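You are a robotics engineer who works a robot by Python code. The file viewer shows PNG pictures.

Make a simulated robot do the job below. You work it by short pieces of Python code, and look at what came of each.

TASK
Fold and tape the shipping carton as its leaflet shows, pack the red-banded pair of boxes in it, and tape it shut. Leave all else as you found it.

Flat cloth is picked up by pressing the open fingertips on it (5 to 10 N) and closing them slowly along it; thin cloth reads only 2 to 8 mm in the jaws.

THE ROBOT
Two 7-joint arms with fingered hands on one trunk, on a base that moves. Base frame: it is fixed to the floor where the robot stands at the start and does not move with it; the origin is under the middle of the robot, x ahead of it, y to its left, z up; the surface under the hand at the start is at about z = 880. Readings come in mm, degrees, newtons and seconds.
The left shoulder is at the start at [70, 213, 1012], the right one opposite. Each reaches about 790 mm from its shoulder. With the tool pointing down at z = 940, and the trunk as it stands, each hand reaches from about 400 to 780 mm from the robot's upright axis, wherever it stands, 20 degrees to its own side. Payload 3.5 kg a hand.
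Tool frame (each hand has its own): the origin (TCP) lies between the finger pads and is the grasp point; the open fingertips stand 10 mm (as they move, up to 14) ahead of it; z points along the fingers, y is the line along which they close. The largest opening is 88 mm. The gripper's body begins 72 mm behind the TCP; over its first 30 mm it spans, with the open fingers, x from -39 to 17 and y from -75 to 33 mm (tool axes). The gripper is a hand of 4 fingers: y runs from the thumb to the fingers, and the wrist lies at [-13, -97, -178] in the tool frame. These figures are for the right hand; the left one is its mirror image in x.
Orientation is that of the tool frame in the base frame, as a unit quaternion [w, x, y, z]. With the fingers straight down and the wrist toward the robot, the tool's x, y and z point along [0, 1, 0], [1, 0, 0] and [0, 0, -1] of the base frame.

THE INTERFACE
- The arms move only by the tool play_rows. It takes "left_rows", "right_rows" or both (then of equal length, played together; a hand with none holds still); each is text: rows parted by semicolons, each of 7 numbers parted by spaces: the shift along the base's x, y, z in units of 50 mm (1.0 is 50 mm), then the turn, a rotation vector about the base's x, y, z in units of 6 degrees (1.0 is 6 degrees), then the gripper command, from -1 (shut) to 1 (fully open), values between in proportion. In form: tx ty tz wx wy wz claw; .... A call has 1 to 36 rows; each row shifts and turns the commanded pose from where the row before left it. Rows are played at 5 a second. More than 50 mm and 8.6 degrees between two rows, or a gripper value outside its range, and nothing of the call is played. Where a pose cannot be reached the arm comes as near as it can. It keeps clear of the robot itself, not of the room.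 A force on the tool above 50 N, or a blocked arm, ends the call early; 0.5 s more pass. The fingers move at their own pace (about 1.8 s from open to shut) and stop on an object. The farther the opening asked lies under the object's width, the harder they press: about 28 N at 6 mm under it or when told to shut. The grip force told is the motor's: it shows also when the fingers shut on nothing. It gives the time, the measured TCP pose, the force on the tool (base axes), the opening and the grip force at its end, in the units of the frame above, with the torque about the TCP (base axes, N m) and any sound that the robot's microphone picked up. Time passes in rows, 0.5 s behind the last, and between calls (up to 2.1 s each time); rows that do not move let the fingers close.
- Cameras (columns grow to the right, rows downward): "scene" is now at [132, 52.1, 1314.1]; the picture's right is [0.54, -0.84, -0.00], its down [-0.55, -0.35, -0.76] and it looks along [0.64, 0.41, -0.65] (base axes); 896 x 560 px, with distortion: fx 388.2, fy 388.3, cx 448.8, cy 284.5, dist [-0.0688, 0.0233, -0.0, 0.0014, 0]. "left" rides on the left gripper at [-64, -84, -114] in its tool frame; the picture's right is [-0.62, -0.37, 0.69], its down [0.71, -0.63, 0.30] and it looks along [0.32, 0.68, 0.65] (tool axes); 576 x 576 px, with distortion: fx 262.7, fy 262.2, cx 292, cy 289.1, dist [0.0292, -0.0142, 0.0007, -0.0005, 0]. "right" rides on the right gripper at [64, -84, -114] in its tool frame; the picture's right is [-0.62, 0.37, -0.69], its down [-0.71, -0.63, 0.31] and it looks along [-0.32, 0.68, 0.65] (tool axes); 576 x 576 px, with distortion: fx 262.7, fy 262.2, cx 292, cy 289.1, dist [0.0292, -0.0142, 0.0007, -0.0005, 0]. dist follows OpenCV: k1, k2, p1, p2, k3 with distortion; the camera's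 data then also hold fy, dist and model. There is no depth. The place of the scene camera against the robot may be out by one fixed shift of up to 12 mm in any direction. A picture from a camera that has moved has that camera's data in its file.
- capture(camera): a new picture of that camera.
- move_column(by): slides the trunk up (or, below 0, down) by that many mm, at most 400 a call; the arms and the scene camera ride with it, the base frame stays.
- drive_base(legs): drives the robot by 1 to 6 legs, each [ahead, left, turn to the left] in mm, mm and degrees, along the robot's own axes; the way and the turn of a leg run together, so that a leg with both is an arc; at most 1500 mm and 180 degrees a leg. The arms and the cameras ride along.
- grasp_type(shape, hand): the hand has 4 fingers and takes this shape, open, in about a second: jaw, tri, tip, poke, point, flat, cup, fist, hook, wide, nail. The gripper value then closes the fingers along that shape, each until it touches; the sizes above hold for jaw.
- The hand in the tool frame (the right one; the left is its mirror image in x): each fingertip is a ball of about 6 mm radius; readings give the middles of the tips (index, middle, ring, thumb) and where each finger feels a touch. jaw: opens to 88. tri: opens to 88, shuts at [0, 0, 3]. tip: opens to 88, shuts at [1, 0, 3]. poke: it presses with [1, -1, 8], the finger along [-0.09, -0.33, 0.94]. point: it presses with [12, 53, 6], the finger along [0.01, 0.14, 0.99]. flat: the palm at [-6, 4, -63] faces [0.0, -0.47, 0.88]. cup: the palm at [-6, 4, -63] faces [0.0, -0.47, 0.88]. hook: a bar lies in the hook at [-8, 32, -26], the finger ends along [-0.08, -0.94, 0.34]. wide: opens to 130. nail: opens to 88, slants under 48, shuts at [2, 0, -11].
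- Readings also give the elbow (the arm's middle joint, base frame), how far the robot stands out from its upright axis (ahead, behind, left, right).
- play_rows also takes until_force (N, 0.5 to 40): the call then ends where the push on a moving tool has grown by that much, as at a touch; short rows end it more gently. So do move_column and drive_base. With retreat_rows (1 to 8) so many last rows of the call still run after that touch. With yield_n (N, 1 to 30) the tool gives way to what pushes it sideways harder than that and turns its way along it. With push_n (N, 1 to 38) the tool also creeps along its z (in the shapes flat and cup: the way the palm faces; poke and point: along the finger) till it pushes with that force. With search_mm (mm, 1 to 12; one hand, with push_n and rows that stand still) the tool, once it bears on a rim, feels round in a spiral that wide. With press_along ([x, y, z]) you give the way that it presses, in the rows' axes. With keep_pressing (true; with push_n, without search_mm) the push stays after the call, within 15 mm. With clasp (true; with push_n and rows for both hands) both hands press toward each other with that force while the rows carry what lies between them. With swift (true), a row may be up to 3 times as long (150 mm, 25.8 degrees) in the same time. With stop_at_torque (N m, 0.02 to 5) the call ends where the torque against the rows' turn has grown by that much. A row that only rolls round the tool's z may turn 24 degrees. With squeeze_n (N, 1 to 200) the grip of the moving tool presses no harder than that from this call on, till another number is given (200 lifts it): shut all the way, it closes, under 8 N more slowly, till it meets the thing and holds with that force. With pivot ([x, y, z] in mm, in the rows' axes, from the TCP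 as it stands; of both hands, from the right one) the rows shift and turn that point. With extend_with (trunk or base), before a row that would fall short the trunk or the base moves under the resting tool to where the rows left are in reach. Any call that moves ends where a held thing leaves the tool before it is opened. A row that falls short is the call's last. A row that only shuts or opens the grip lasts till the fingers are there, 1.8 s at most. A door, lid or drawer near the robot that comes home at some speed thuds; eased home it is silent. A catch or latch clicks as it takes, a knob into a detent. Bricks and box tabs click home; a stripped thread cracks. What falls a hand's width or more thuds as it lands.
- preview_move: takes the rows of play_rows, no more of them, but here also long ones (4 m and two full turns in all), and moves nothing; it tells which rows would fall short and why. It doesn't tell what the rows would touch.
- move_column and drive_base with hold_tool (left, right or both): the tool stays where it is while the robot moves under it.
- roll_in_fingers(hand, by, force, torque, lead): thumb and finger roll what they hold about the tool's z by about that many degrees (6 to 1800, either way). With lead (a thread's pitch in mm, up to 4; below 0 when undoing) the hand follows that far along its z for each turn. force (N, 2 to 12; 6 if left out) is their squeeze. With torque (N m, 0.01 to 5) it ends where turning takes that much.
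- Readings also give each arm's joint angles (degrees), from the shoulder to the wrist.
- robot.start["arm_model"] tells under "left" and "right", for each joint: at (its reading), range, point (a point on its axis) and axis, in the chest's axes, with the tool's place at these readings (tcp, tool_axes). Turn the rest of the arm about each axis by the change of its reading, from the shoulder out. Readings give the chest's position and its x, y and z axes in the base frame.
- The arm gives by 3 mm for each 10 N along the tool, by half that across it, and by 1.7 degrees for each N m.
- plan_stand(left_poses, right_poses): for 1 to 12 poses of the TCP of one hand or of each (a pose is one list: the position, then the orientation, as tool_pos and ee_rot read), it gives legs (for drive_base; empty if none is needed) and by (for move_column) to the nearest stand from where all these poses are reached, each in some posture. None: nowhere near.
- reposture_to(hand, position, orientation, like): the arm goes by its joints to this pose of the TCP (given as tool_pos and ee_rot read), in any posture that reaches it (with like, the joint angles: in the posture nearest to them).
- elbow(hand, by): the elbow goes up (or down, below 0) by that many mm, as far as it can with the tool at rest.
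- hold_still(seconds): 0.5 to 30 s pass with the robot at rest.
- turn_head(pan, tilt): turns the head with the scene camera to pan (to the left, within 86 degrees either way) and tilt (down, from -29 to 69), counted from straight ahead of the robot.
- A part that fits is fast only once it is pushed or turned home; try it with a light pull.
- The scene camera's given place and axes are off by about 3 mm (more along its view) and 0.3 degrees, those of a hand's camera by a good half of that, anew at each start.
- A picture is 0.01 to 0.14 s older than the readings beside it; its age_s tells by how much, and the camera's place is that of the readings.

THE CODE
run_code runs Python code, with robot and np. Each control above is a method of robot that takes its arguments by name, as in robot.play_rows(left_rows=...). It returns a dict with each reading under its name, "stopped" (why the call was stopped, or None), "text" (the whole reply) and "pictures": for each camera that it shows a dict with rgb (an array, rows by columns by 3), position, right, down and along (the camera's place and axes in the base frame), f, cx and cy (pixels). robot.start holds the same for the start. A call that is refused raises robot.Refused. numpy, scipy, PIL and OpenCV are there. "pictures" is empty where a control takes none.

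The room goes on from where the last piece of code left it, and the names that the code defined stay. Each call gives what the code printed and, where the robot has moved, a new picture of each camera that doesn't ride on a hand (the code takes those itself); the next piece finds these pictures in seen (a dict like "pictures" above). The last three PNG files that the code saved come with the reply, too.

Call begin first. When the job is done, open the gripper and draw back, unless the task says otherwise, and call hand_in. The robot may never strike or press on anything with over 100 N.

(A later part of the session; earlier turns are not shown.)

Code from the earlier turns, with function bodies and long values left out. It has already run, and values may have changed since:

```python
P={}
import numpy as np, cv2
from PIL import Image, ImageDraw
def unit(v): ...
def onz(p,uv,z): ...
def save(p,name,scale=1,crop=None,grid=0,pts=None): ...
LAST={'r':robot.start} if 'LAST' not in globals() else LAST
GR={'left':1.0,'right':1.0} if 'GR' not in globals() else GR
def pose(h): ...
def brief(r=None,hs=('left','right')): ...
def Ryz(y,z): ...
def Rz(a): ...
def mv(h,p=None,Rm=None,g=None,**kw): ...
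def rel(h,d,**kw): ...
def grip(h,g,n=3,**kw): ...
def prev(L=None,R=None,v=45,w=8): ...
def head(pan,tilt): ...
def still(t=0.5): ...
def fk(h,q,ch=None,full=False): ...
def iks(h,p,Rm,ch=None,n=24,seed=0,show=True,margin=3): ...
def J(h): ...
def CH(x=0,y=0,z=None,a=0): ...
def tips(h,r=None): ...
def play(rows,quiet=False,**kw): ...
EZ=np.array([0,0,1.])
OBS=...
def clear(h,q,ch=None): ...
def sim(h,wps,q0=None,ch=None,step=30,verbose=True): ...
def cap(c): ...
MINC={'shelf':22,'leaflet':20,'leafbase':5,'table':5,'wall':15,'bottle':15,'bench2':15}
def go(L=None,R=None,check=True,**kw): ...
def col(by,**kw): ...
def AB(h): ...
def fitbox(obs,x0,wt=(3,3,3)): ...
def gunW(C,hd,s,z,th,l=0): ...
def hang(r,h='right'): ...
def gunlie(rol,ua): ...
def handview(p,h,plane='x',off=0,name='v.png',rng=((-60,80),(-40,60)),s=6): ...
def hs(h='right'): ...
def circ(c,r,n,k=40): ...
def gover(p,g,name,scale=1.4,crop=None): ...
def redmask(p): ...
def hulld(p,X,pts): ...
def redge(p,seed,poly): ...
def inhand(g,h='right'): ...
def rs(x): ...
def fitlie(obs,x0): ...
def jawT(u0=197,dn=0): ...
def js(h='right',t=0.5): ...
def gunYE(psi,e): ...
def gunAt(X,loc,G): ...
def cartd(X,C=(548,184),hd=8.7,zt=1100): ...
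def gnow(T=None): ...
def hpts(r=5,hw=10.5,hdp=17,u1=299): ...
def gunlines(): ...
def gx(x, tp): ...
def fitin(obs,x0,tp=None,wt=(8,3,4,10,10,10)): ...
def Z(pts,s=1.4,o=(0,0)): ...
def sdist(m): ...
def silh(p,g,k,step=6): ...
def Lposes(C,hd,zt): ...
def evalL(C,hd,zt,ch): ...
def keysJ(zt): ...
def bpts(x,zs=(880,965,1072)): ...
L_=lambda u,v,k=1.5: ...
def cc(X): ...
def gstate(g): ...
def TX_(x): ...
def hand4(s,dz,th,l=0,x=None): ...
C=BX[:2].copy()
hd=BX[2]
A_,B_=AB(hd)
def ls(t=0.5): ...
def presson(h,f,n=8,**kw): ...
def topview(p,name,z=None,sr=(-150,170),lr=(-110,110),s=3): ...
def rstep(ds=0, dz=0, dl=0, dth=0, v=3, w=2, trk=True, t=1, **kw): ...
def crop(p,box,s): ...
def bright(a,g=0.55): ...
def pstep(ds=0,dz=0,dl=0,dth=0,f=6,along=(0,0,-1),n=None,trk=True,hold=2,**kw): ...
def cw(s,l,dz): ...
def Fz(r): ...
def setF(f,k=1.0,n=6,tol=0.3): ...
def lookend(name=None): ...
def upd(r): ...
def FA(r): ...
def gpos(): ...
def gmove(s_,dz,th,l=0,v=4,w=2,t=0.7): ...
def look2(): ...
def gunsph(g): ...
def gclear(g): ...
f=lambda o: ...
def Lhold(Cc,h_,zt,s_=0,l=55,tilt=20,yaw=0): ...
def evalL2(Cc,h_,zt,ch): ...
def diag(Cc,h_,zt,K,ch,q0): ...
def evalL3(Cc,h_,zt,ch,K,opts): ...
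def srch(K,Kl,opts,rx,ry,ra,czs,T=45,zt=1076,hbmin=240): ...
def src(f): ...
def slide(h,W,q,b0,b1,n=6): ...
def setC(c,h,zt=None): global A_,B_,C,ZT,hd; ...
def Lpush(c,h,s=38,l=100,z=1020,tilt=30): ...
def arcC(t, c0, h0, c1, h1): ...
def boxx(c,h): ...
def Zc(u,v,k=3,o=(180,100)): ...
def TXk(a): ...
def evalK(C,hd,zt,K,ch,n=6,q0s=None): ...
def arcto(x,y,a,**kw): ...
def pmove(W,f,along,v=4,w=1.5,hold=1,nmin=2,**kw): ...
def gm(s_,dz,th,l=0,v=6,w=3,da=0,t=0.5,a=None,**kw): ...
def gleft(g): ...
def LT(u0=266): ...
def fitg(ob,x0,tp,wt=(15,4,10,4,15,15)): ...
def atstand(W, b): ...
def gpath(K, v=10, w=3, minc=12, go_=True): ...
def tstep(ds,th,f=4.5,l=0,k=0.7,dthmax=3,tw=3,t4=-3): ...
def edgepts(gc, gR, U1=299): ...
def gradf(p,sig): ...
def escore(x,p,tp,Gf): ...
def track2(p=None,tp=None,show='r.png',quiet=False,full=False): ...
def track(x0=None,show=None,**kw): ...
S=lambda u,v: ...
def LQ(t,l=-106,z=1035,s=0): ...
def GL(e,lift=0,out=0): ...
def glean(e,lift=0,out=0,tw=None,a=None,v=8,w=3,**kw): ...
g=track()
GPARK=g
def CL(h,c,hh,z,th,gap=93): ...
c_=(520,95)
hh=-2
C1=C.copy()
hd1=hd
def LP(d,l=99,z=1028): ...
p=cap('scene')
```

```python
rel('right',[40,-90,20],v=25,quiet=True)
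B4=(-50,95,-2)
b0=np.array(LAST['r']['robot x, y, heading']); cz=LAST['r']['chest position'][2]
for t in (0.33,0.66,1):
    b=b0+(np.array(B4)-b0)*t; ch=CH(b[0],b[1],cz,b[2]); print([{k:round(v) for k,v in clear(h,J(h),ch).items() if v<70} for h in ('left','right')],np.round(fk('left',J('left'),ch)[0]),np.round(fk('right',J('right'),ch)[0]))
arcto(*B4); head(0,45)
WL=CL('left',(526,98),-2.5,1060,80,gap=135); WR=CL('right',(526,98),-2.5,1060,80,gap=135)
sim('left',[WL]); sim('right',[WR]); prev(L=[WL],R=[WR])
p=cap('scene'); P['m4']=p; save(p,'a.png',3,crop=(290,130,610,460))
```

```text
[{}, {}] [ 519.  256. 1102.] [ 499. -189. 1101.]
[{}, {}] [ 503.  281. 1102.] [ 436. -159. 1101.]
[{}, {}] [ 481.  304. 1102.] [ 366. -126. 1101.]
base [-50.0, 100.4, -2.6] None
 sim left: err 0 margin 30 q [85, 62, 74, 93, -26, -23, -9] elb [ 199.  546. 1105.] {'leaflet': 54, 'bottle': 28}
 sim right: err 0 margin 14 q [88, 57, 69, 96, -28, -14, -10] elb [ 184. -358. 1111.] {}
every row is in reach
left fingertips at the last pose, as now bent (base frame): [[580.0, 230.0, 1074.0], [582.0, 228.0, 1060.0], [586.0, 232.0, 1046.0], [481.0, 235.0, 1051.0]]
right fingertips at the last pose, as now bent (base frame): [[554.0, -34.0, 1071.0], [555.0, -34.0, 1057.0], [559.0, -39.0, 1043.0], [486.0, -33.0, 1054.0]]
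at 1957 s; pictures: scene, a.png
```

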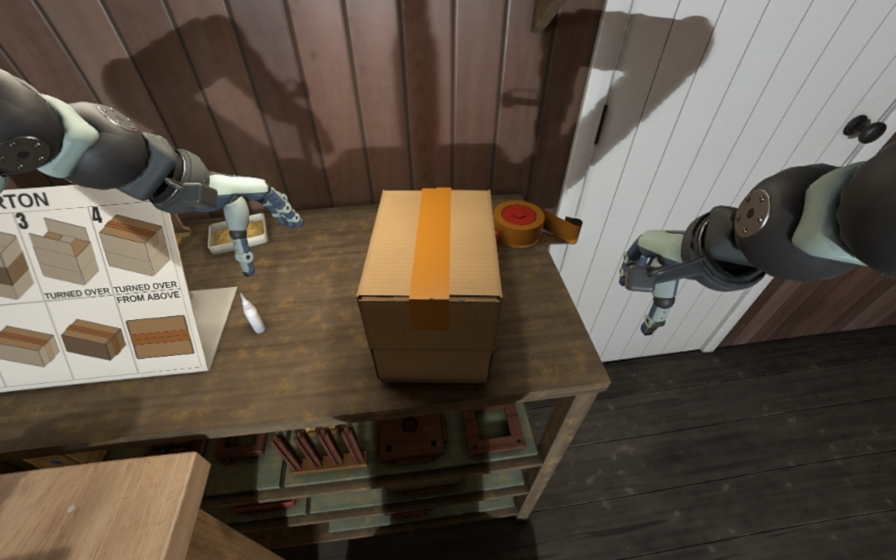

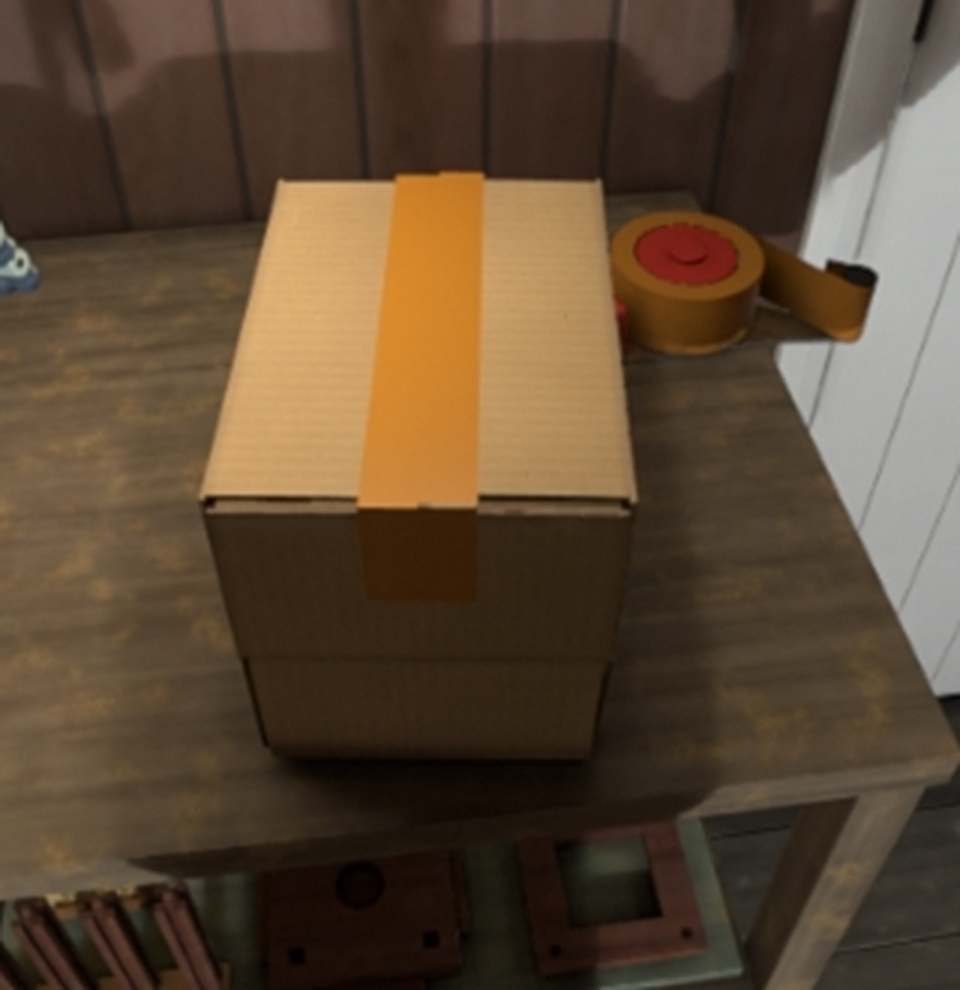

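```python
p=P['m4']; S=lambda u,v:Zc(u,v,3,(290,130))
obs=[(p,(-1,1,1074),S(203,500)),(p,(1,1,1074),S(279,181)),(p,(1,-1,1074),S(601,180)),(p,(-1,-1,1074),S(636,502)),(p,(-1,-1,965),S(613,662)),(p,(-1,1,965),S(243,660))]
BX=fitbox(obs,np.r_[526,98,-2.5,0,0,0,0],wt=(1,1,1)); setC(BX[:2],BX[2],1074)
go(L=[CL('left',C,hd,1075,90,gap=125)],R=[CL('right',C,hd,1075,90,gap=125)],v=20,w=6,gl=0.5,gr=0.5,quiet=True)
go(L=[CL('left',C,hd,1025,90,gap=112)],R=[CL('right',C,hd,1025,90,gap=112)],v=10,w=6)
p=cap('scene'); save(p,'a.png',3,crop=(230,150,650,440),pts=list(tips('left'))+list(tips('right')))
pr=cap('right'); pl=cap('left'); Image.fromarray(np.hstack([pl['rgb'],pr['rgb']])).save('b.png')
```

```text
box [525.8 101.9  -2.6  -0.3  -0.1   0.1  -0.4] res [0, 0, 1, -1, -1, -1, 0, 0, 0, 1, 0, 1]
   > stops so far: 2
 L pos [ 529.7  212.4 1026. ] y [1.0, -0.05, -0.0] z [-0.05, -1.0, 0.0] F [0.4, -0.4, 0.0] T [-0.01, 0.01, -0.05] w 67.0 g 0.0 J [88, 60, 68, 96, -23, -18, -4]
 R pos [ 524.    -9.8 1024. ] y [1.0, -0.04, -0.0] z [0.05, 1.0, 0.0] F [0.1, -0.5, 0.1] T [-0.01, -0.01, -0.02] w 64.4 g 0.1 J [91, 53, 63, 98, -26, -9, -3]
at 1963 s; pictures: scene, a.png, b.png
```

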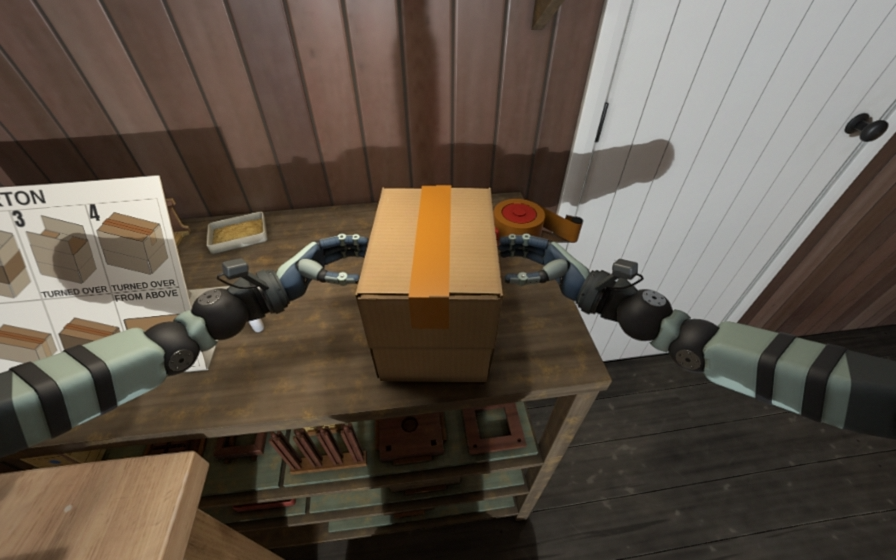

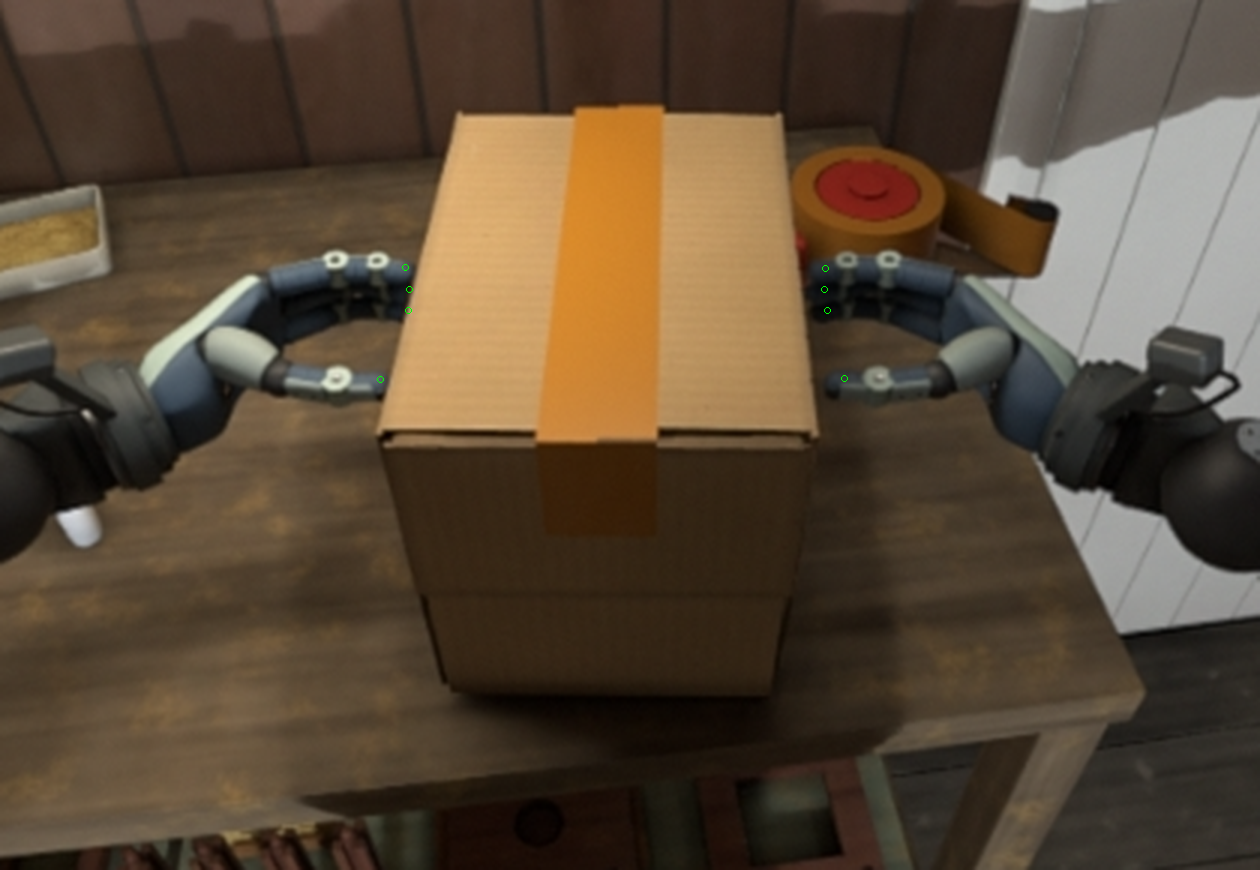

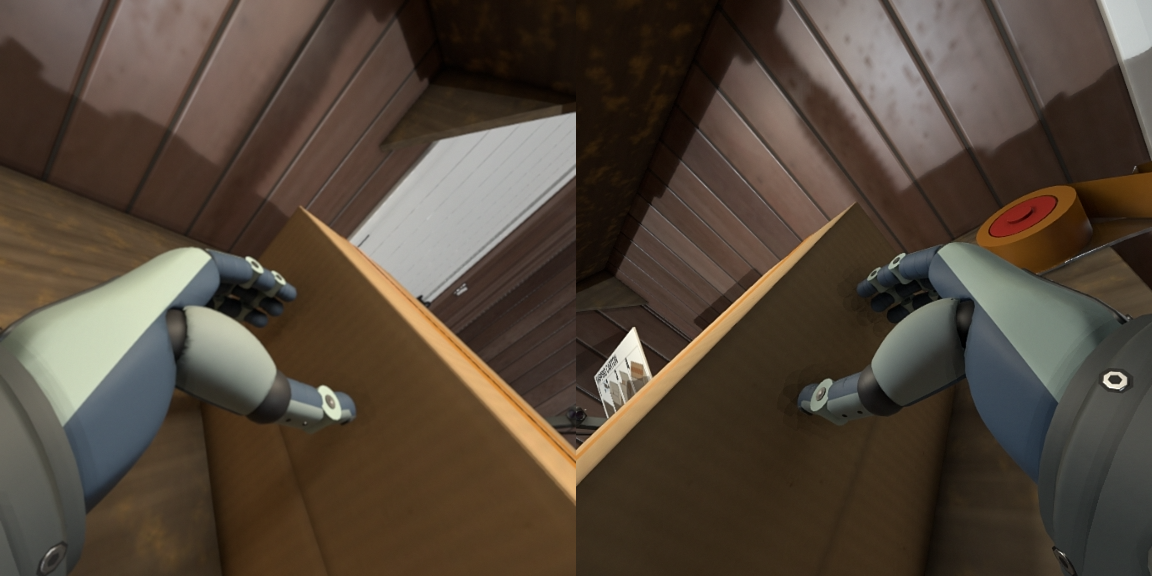

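```python
def clasp(d=(0,0,0),ax=(0,0,1),ang=0,n=6,f=6,hold=0,**kw):
    pl_,pr_=pose('left')[0],pose('right')[0]; piv=(pl_-pr_)/2
    row=list(np.array(d,float)/n/50)+list(unit(np.array(ax,float))*ang/n/6)
    rows={h:[row+[GR[h]]]*n+[[0]*6+[GR[h]]]*hold for h in ('left','right')}
    r=play(rows,quiet=True,push_n=f,clasp=True,pivot=[float(x) for x in piv],**kw)
    r2=still(0.5); pl_,pr_=pose('left')[0],pose('right')[0]
    print(' mid',np.round((pl_+pr_)/2,1),'gap',round(np.linalg.norm(pl_-pr_),1),'FL',r2['left_mean force'],'FR',r2['right_mean force'],r['stopped']); return r
go(L=[CL('left',C,hd,1025,90,gap=101)],R=[CL('right',C,hd,1025,90,gap=101)],v=4,quiet=True)
clasp(n=8)
print(LAST['r'].get('left_touch'),LAST['r'].get('right_touch'))
clasp(d=(0,0,72),n=8)
```

```text
mid [ 525.6  102.1 1025. ] gap 196.5 FL [0.17, 6.83, 0.22] FR [0.11, -6.44, 0.03] None
[None, [8.9, 40.3, 10.0], None, [-2.5, -44.4, 9.4]] [None, [-8.6, 39.6, 9.3], None, [2.4, -45.1, 9.7]]
 mid [ 526.2  102.4 1096.1] gap 197.3 FL [0.48, 6.06, -0.99] FR [-0.55, -6.53, -0.55] None
at 1970 s; pictures: scene
```

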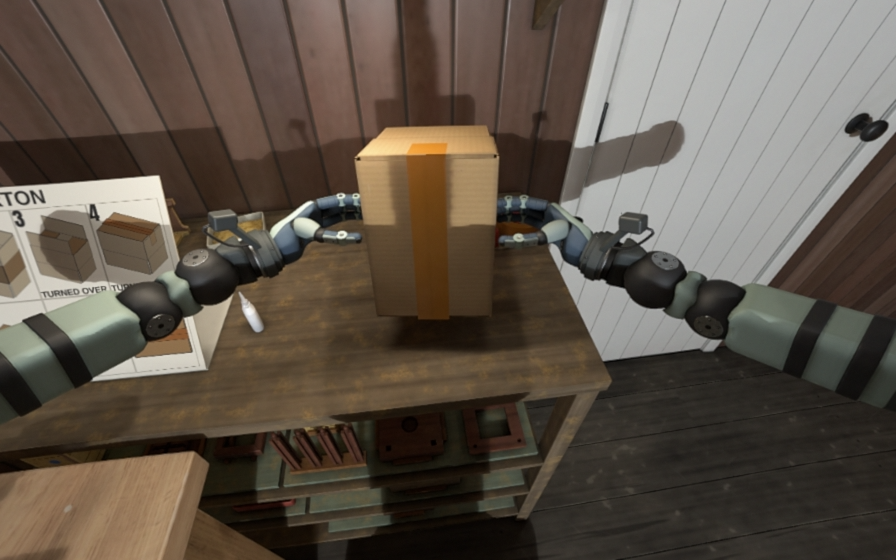

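```python
p=cap('scene'); P['m6']=p; save(p,'a.png',3,crop=(280,100,600,400))
pr=cap('right'); pl=cap('left'); P['m6l']=pl; P['m6r']=pr; Image.fromarray(np.hstack([pl['rgb'],pr['rgb']])).resize((1500,750)).save('b.png')
r=LAST['r']; print(r.get('left_touch'),r.get('right_touch')); brief()
```

```text
[None, [7.7, 39.5, 9.3], None, None] [None, [-11.5, 39.8, 9.7], None, None]
 L pos [ 532.6  200.9 1096.2] y [1.0, -0.03, -0.0] z [-0.03, -1.0, 0.0] F [0.5, 6.2, -0.5] T [0.07, 0.04, 0.25] w 66.5 g 0.1 J [98, 62, 69, 101, -14, -14, 2]
 R pos [ 519.9    4.  1095.9] y [1.0, -0.06, 0.0] z [0.06, 1.0, -0.01] F [-0.4, -6.4, -0.7] T [-0.06, 0.03, -0.24] w 66.1 g 0.0 J [102, 55, 64, 104, -17, -3, 2]
at 1970 s; pictures: a.png, b.png
```

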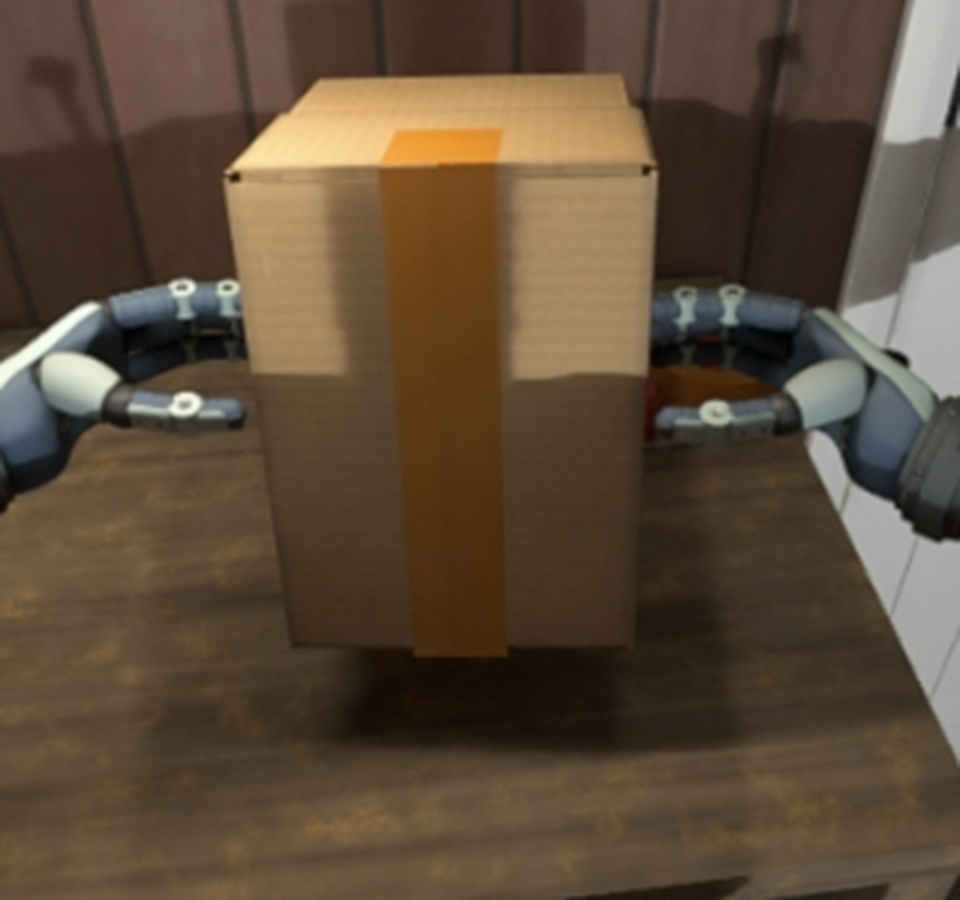

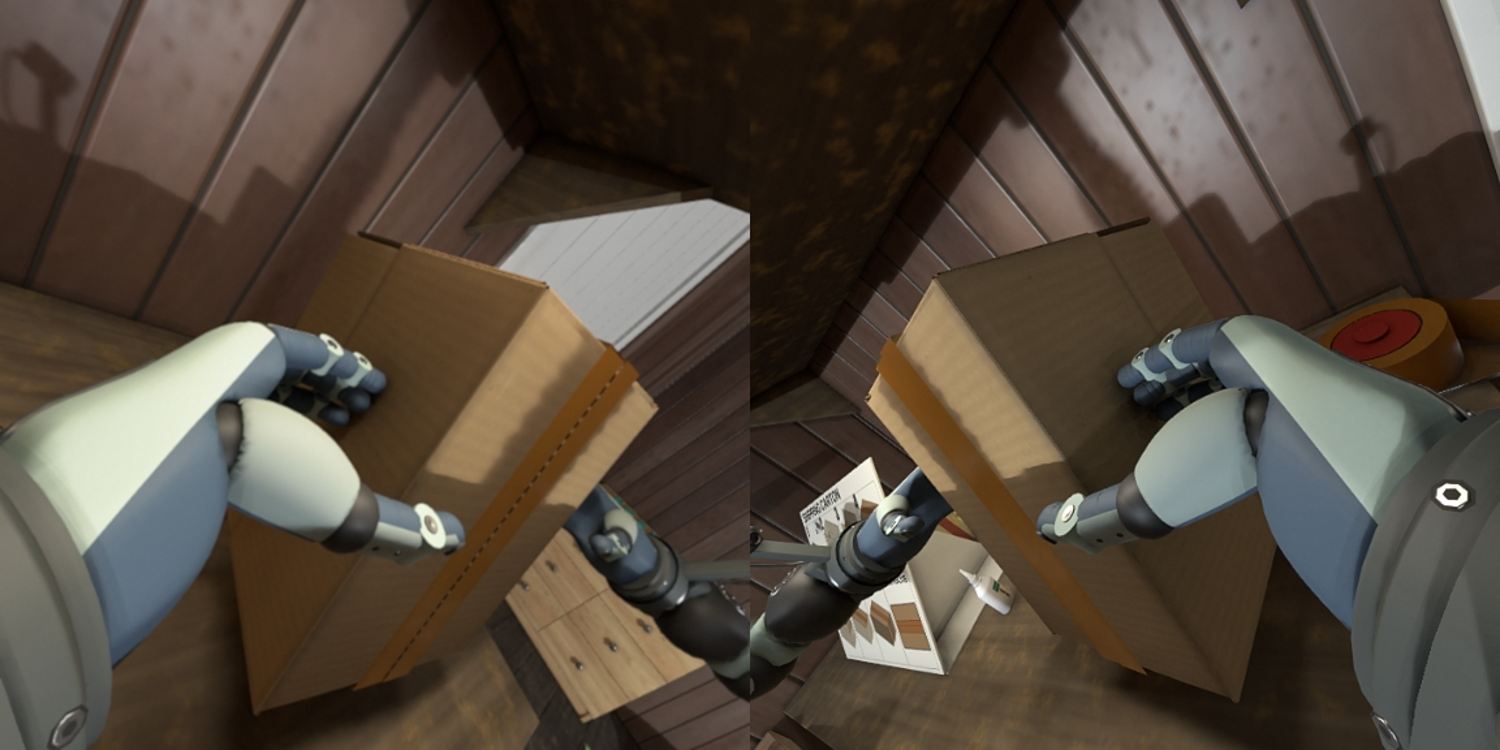

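```python
clasp(d=-A_*62,n=8)
clasp(d=(0,0,-36),n=8)
pr=cap('right'); pl=cap('left'); Image.fromarray(np.hstack([pl['rgb'],pr['rgb']])).save('b.png')
r=clasp(d=(0,0,-7),n=5)
```

```text
mid [ 465.   105.4 1097.4] gap 196.7 FL [0.08, 6.18, -0.47] FR [-0.18, -6.5, -1.08] None
 mid [ 464.2  106.  1061. ] gap 195.9 FL [-0.07, 6.18, -0.56] FR [-0.25, -5.93, -0.44] None
 mid [ 464.   105.8 1053.8] gap 196.4 FL [0.86, 4.95, -0.67] FR [-0.47, -5.2, -0.47] None
at 1978 s; pictures: scene, b.png
```

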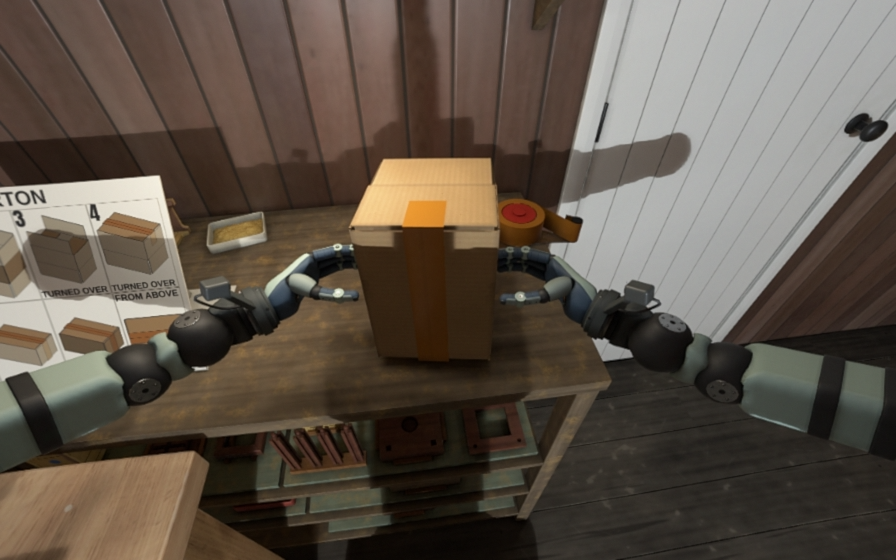

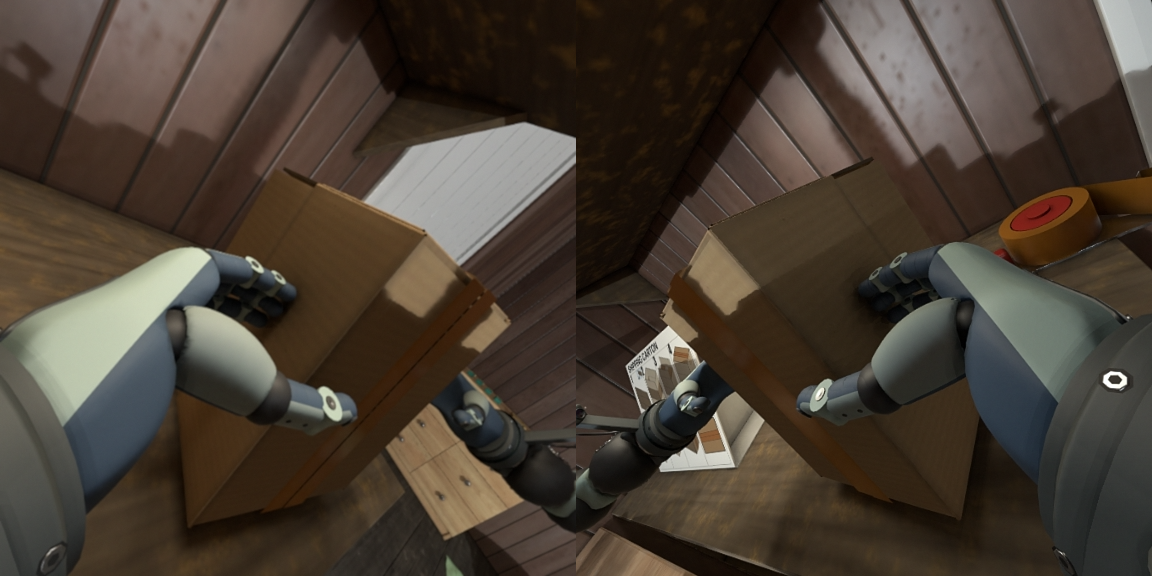

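```python
for i in range(6):
    clasp(d=(0,0,-3),n=3); r=LAST['r']
    if r['left_mean force'][2]+r['right_mean force'][2]>0.3: break
go(L=[(pose('left')[0]+B_*10,pose('left')[1])],R=[(pose('right')[0]-B_*10,pose('right')[1])],v=3,quiet=True)
still(0.7)
p=cap('scene'); P['m6']=p; save(p,'a.png',3,crop=(280,130,600,400))
pr=cap('right'); pl=cap('left'); P['m6l']=pl; P['m6r']=pr; Image.fromarray(np.hstack([pl['rgb'],pr['rgb']])).save('b.png')
```

```text
mid [ 464.2  105.8 1051. ] gap 196.1 FL [0.09, 6.09, -0.22] FR [-0.39, -5.6, -1.01] None
 mid [ 464.2  105.  1047.4] gap 196.0 FL [0.4, 6.79, -0.47] FR [-0.14, -6.78, -0.49] None
 mid [ 464.8  105.4 1045.6] gap 196.7 FL [-0.02, 5.27, 1.25] FR [-0.81, -5.33, -0.5] None
at 1984 s; pictures: scene, a.png, b.png
```

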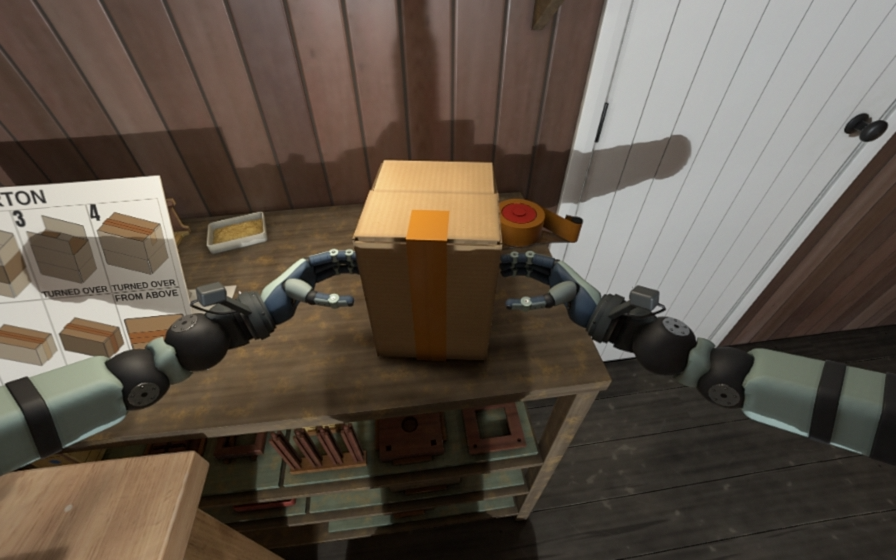

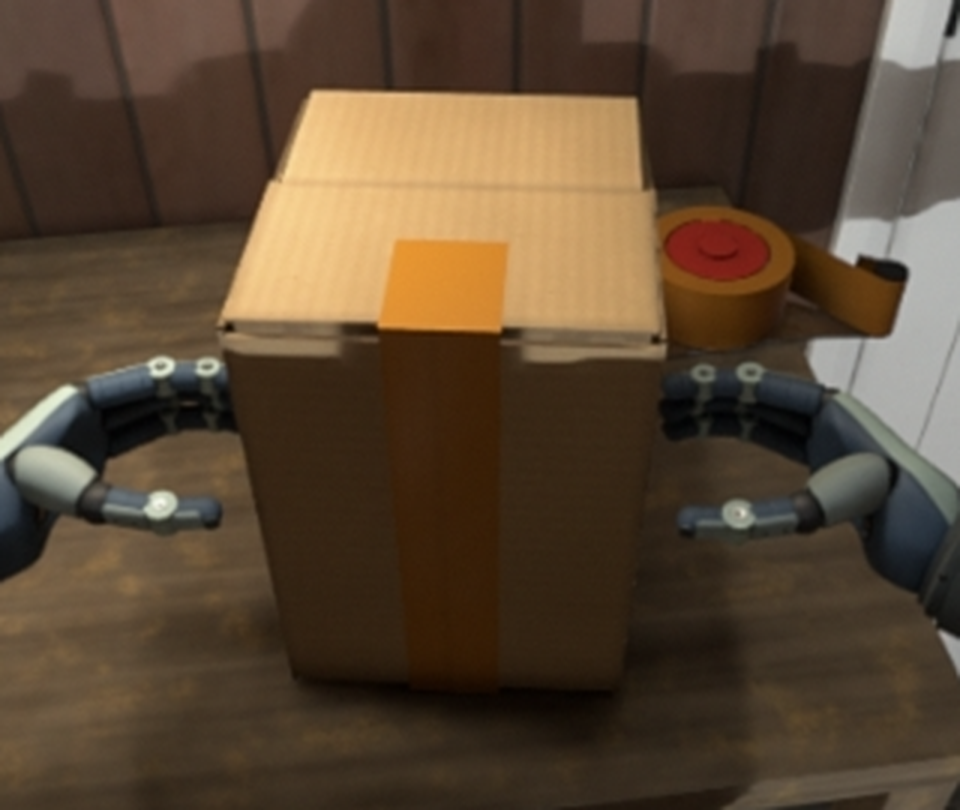

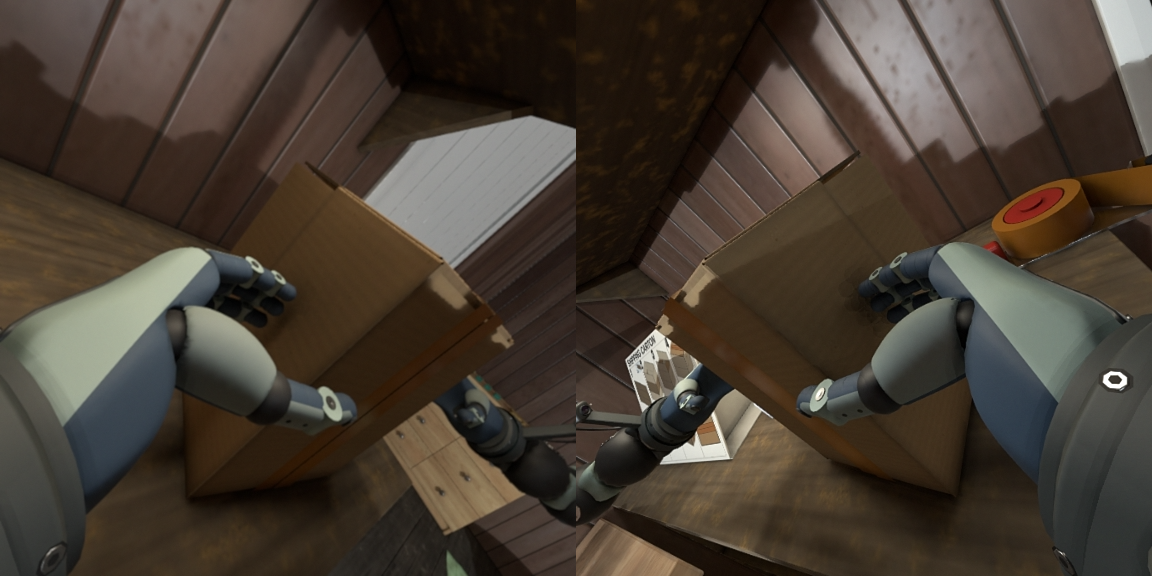

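```python
p=P['m6']; S=lambda u,v:Zc(u,v,3,(280,130))
for uv,z in (((222,328),1126),((665,335),1126),((270,180),1126),((654,190),1126),((294,678),880),((624,688),880)): print(np.round(onz(p,S(*uv),z),1))
print(np.round(tips('left')),np.round(tips('right')))
```

```text
[ 446.1  192.1 1126. ]
[ 435.9   24.  1126. ]
[ 552.8  185.8 1126. ]
[ 538.2   15.3 1126. ]
[457.5 197.3 880. ]
[445.4  20.8 880. ]
[[ 508.  207. 1051.]
 [ 508.  205. 1036.]
 [ 508.  209. 1022.]
 [ 429.  210. 1045.]] [[ 496.    1. 1051.]
 [ 496.    1. 1037.]
 [ 495.   -2. 1022.]
 [ 416.    5. 1045.]]
at 1984 s; pictures: none, as the robot has not moved
```

```python
hd2=-3.8; a2,b2_=AB(hd2); cp=np.array([443,108])+a2[:2]*(94-42)
def CL2(h,z,gap):
    p_,R_=CL(h,cp,hd2,z,90,gap=gap); return p_,Rz(3 if h=='right' else -3)@R_
go(L=[CL2('left',1013,114)],R=[CL2('right',1013,114)],v=8,quiet=True)
go(L=[CL2('left',1013,103)],R=[CL2('right',1013,103)],v=4,quiet=True)
clasp(n=8,f=5); print(LAST['r'].get('left_touch'),LAST['r'].get('right_touch'))
clasp(d=-a2*20+EZ*22,n=10,f=5)
p=cap('scene'); save(p,'a.png',2,crop=(280,100,600,400))
clasp(d=-a2*15+EZ*32,n=12,f=5); still(1)
pr=cap('right'); pl=cap('left'); Image.fromarray(np.hstack([pl['rgb'],pr['rgb']])).save('b.png')
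```

```text
mid [ 495.8  103.6 1012.6] gap 200.2 FL [0.26, 4.94, 0.56] FR [-0.52, -6.07, 0.99] None
[None, [10.0, 38.7, 10.3], None, None] [None, [-6.9, 39.7, 9.6], None, None]
 mid [ 474.9  104.2 1034.4] gap 200.8 FL [0.62, 5.34, -1.0] FR [-0.5, -5.21, -0.32] None
 mid [ 461.1  106.1 1067.1] gap 199.3 FL [0.42, 5.01, -0.34] FR [0.04, -5.53, -0.49] None
at 1997 s; pictures: scene, a.png, b.png
```

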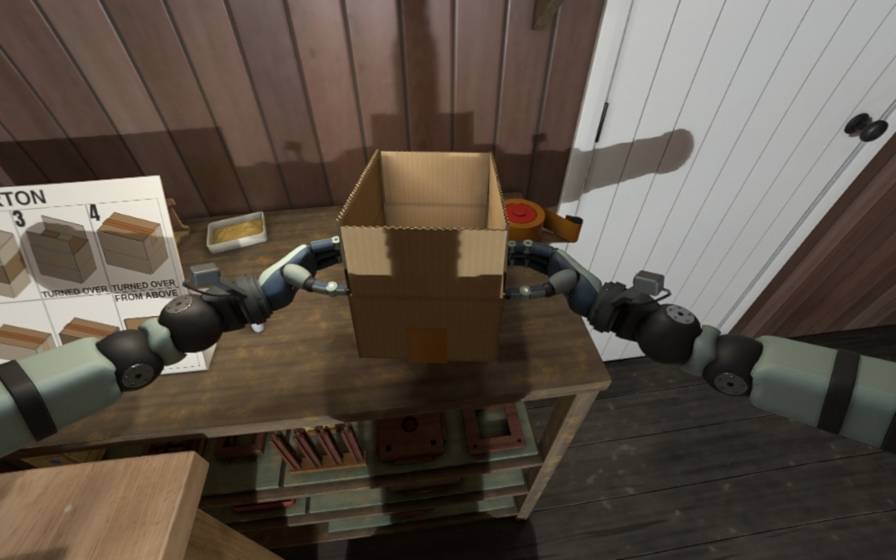

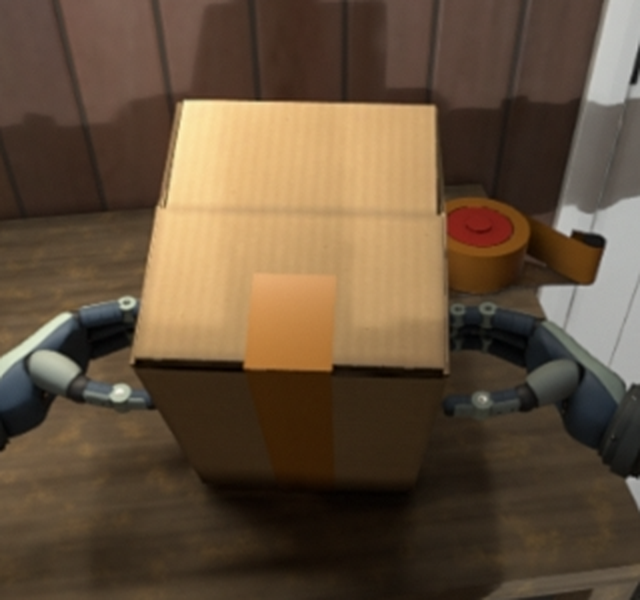

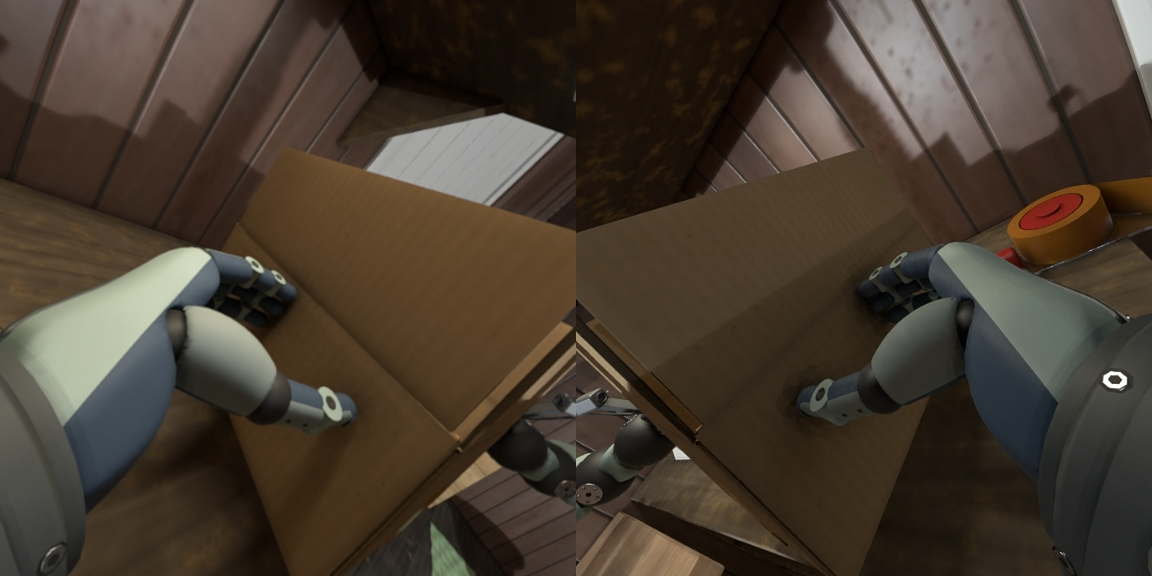

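```python
clasp(d=EZ*-50,n=10,f=5)
for i in range(14):
    clasp(d=(0,0,-4),n=3,f=5); r=LAST['r']; zz=pose('left')[0][2]
    if zz<992 and r['left_mean force'][2]+r['right_mean force'][2]>0.8: break
    if zz<981: break
go(L=[(pose('left')[0]+B_*14,pose('left')[1])],R=[(pose('right')[0]-B_*14,pose('right')[1])],v=3,quiet=True)
go(L=[(pose('left')[0]+B_*25+EZ*80,pose('left')[1])],R=[(pose('right')[0]-B_*25+EZ*80,pose('right')[1])],v=12,quiet=True)
p=cap('scene'); P['m7']=p; save(p,'a.png',3,crop=(280,170,600,450))
```

```text
mid [ 461.4  104.8 1017.6] gap 200.6 FL [0.52, 4.61, -0.31] FR [-0.4, -4.21, -0.71] None
 mid [ 462.   105.2 1012.7] gap 201.0 FL [0.64, 4.94, -0.79] FR [-0.51, -5.5, -0.44] None
 mid [ 461.   106.4 1008.7] gap 199.6 FL [0.33, 5.08, -0.28] FR [-0.8, -5.23, -0.49] None
 mid [ 461.6  105.6 1005.5] gap 202.3 FL [0.02, 5.16, -0.37] FR [-0.31, -4.64, -0.34] None
 mid [ 461.4  104.9 1000.8] gap 200.1 FL [0.0, 5.42, -0.61] FR [-0.36, -4.77, -0.56] None
 mid [461.  106.2 997.1] gap 201.5 FL [0.84, 6.21, -0.51] FR [-0.53, -5.84, -0.58] None
 mid [462.2 105.  993.8] gap 200.5 FL [0.36, 5.81, -0.74] FR [-0.48, -6.34, -0.13] None
 mid [461.1 105.4 989. ] gap 199.2 FL [0.44, 4.14, -0.46] FR [-0.55, -4.23, -0.56] None
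 mid [461.4 105.4 985.8] gap 200.0 FL [0.65, 5.68, -0.61] FR [-0.59, -5.51, -0.23] None
 mid [460.4 105.3 982.6] gap 201.1 FL [-0.06, 3.96, -0.76] FR [-0.61, -4.04, -0.66] None
 mid [461.6 105.4 978.2] gap 199.1 FL [0.75, 5.76, -0.69] FR [0.11, -5.6, -0.09] None
at 2019 s; pictures: scene, a.png
```

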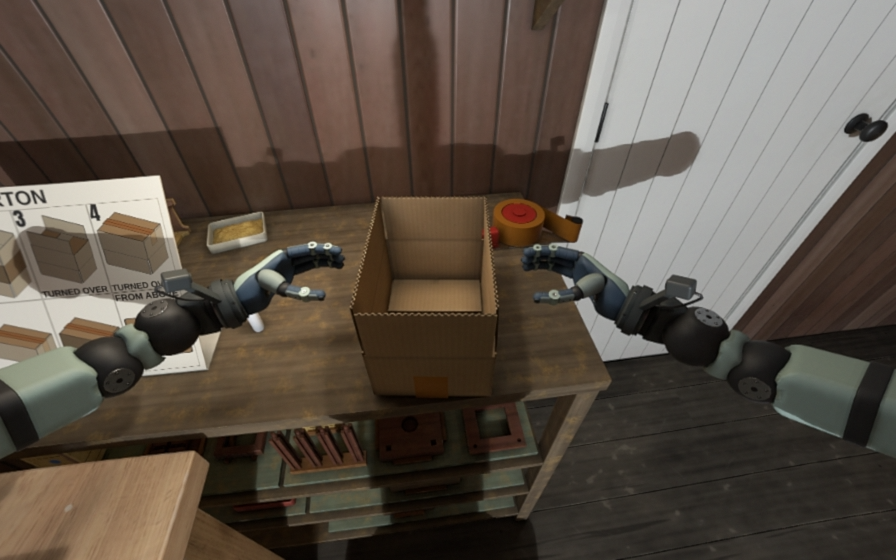

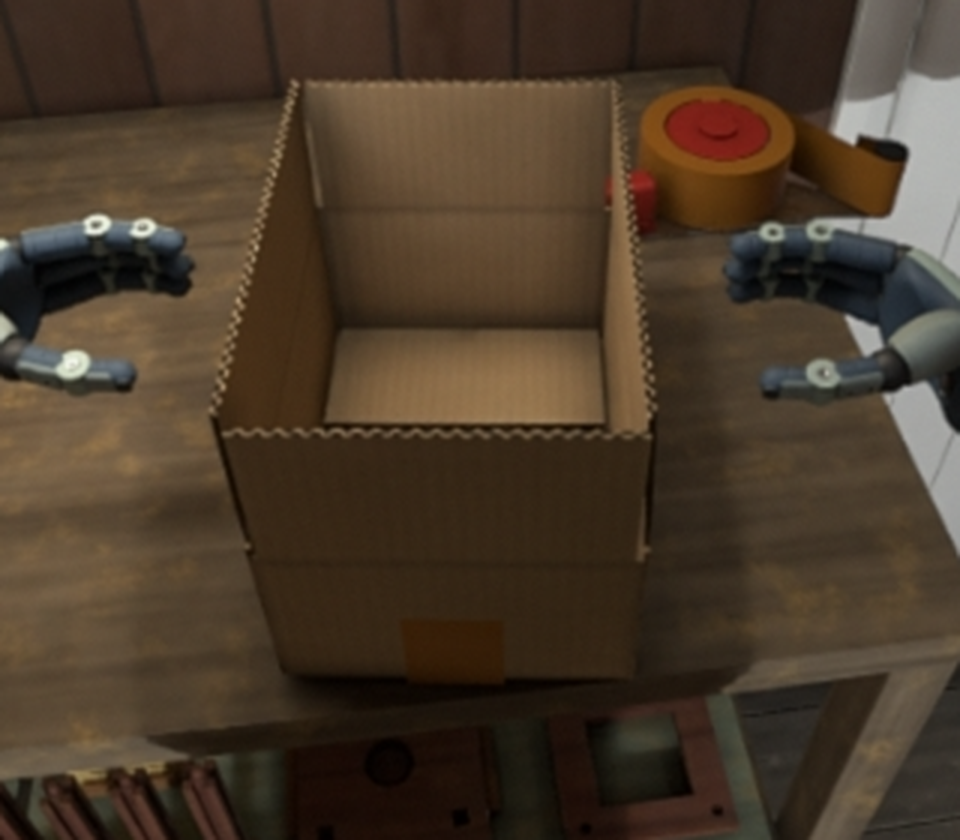

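```python
p=P['m7']; S=lambda u,v:Zc(u,v,3,(280,170))
obs=[(p,(-1,1,1074),S(214,413)),(p,(1,1,1074),S(294,82)),(p,(1,-1,1074),S(615,84)),(p,(-1,-1,1074),S(653,415)),(p,(-1,-1,880),S(636,679)),(p,(-1,1,880),S(281,673)),(p,(-1,-1,987),S(646,552)),(p,(-1,1,987),S(248,548))]
BX=fitbox(obs,np.r_[500,102,-3,0,0,0,0],wt=(1,1,1)); setC(BX[:2],BX[2],992)
OBS['carton']=(np.r_[C,880],[A_,B_,EZ],(-125,-88,0),(125,88,194)); MINC['carton']=8
OBS['tray']=(np.array([790,540,880.]),[np.array([1,0,0.]),np.array([0,1,0.]),EZ],(-70,-75,0),(70,75,42)); MINC['tray']=10
# hands up and back
go(L=[(np.array([400,280,1150.]),pose('left')[1])],R=[(np.array([400,-90,1150.]),pose('right')[1])],v=25,quiet=True)
col(120); head(40,30)
p=cap('scene'); save(p,'a.png',1.5)
for k in P: print(k,end=' ')
```

```text
box [502.4 106.1  -1.9   1.4  -0.9   0.8  -1.6] res [-1, -1, 0, -2, 0, -3, 2, 0, -2, 1, 2, 1, -1, 0, 0, 0]
   > stops so far: 2
chest [-50.1, 99.5, 1242.4] [-807.0, 33.0]
left right mid up1 up2 l1 up3 l2 s2 l3 l4 l5 s3 l6 l7 v7 g1 g2 g3 g4 c1 c2 c3 d1 d2 d3 s f1 f2 f3 n1 n2 f4 n3 f5 n4 f6 n5 f7 n6 sc s2c n7 f8 up r l hook1 hook-1 fist1 fist-1 g0 gun_r J0 m1 m2 m3 t1 t1pose m4 m5 m6 m6l m6r m7
at 2025 s; pictures: scene, a.png
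```

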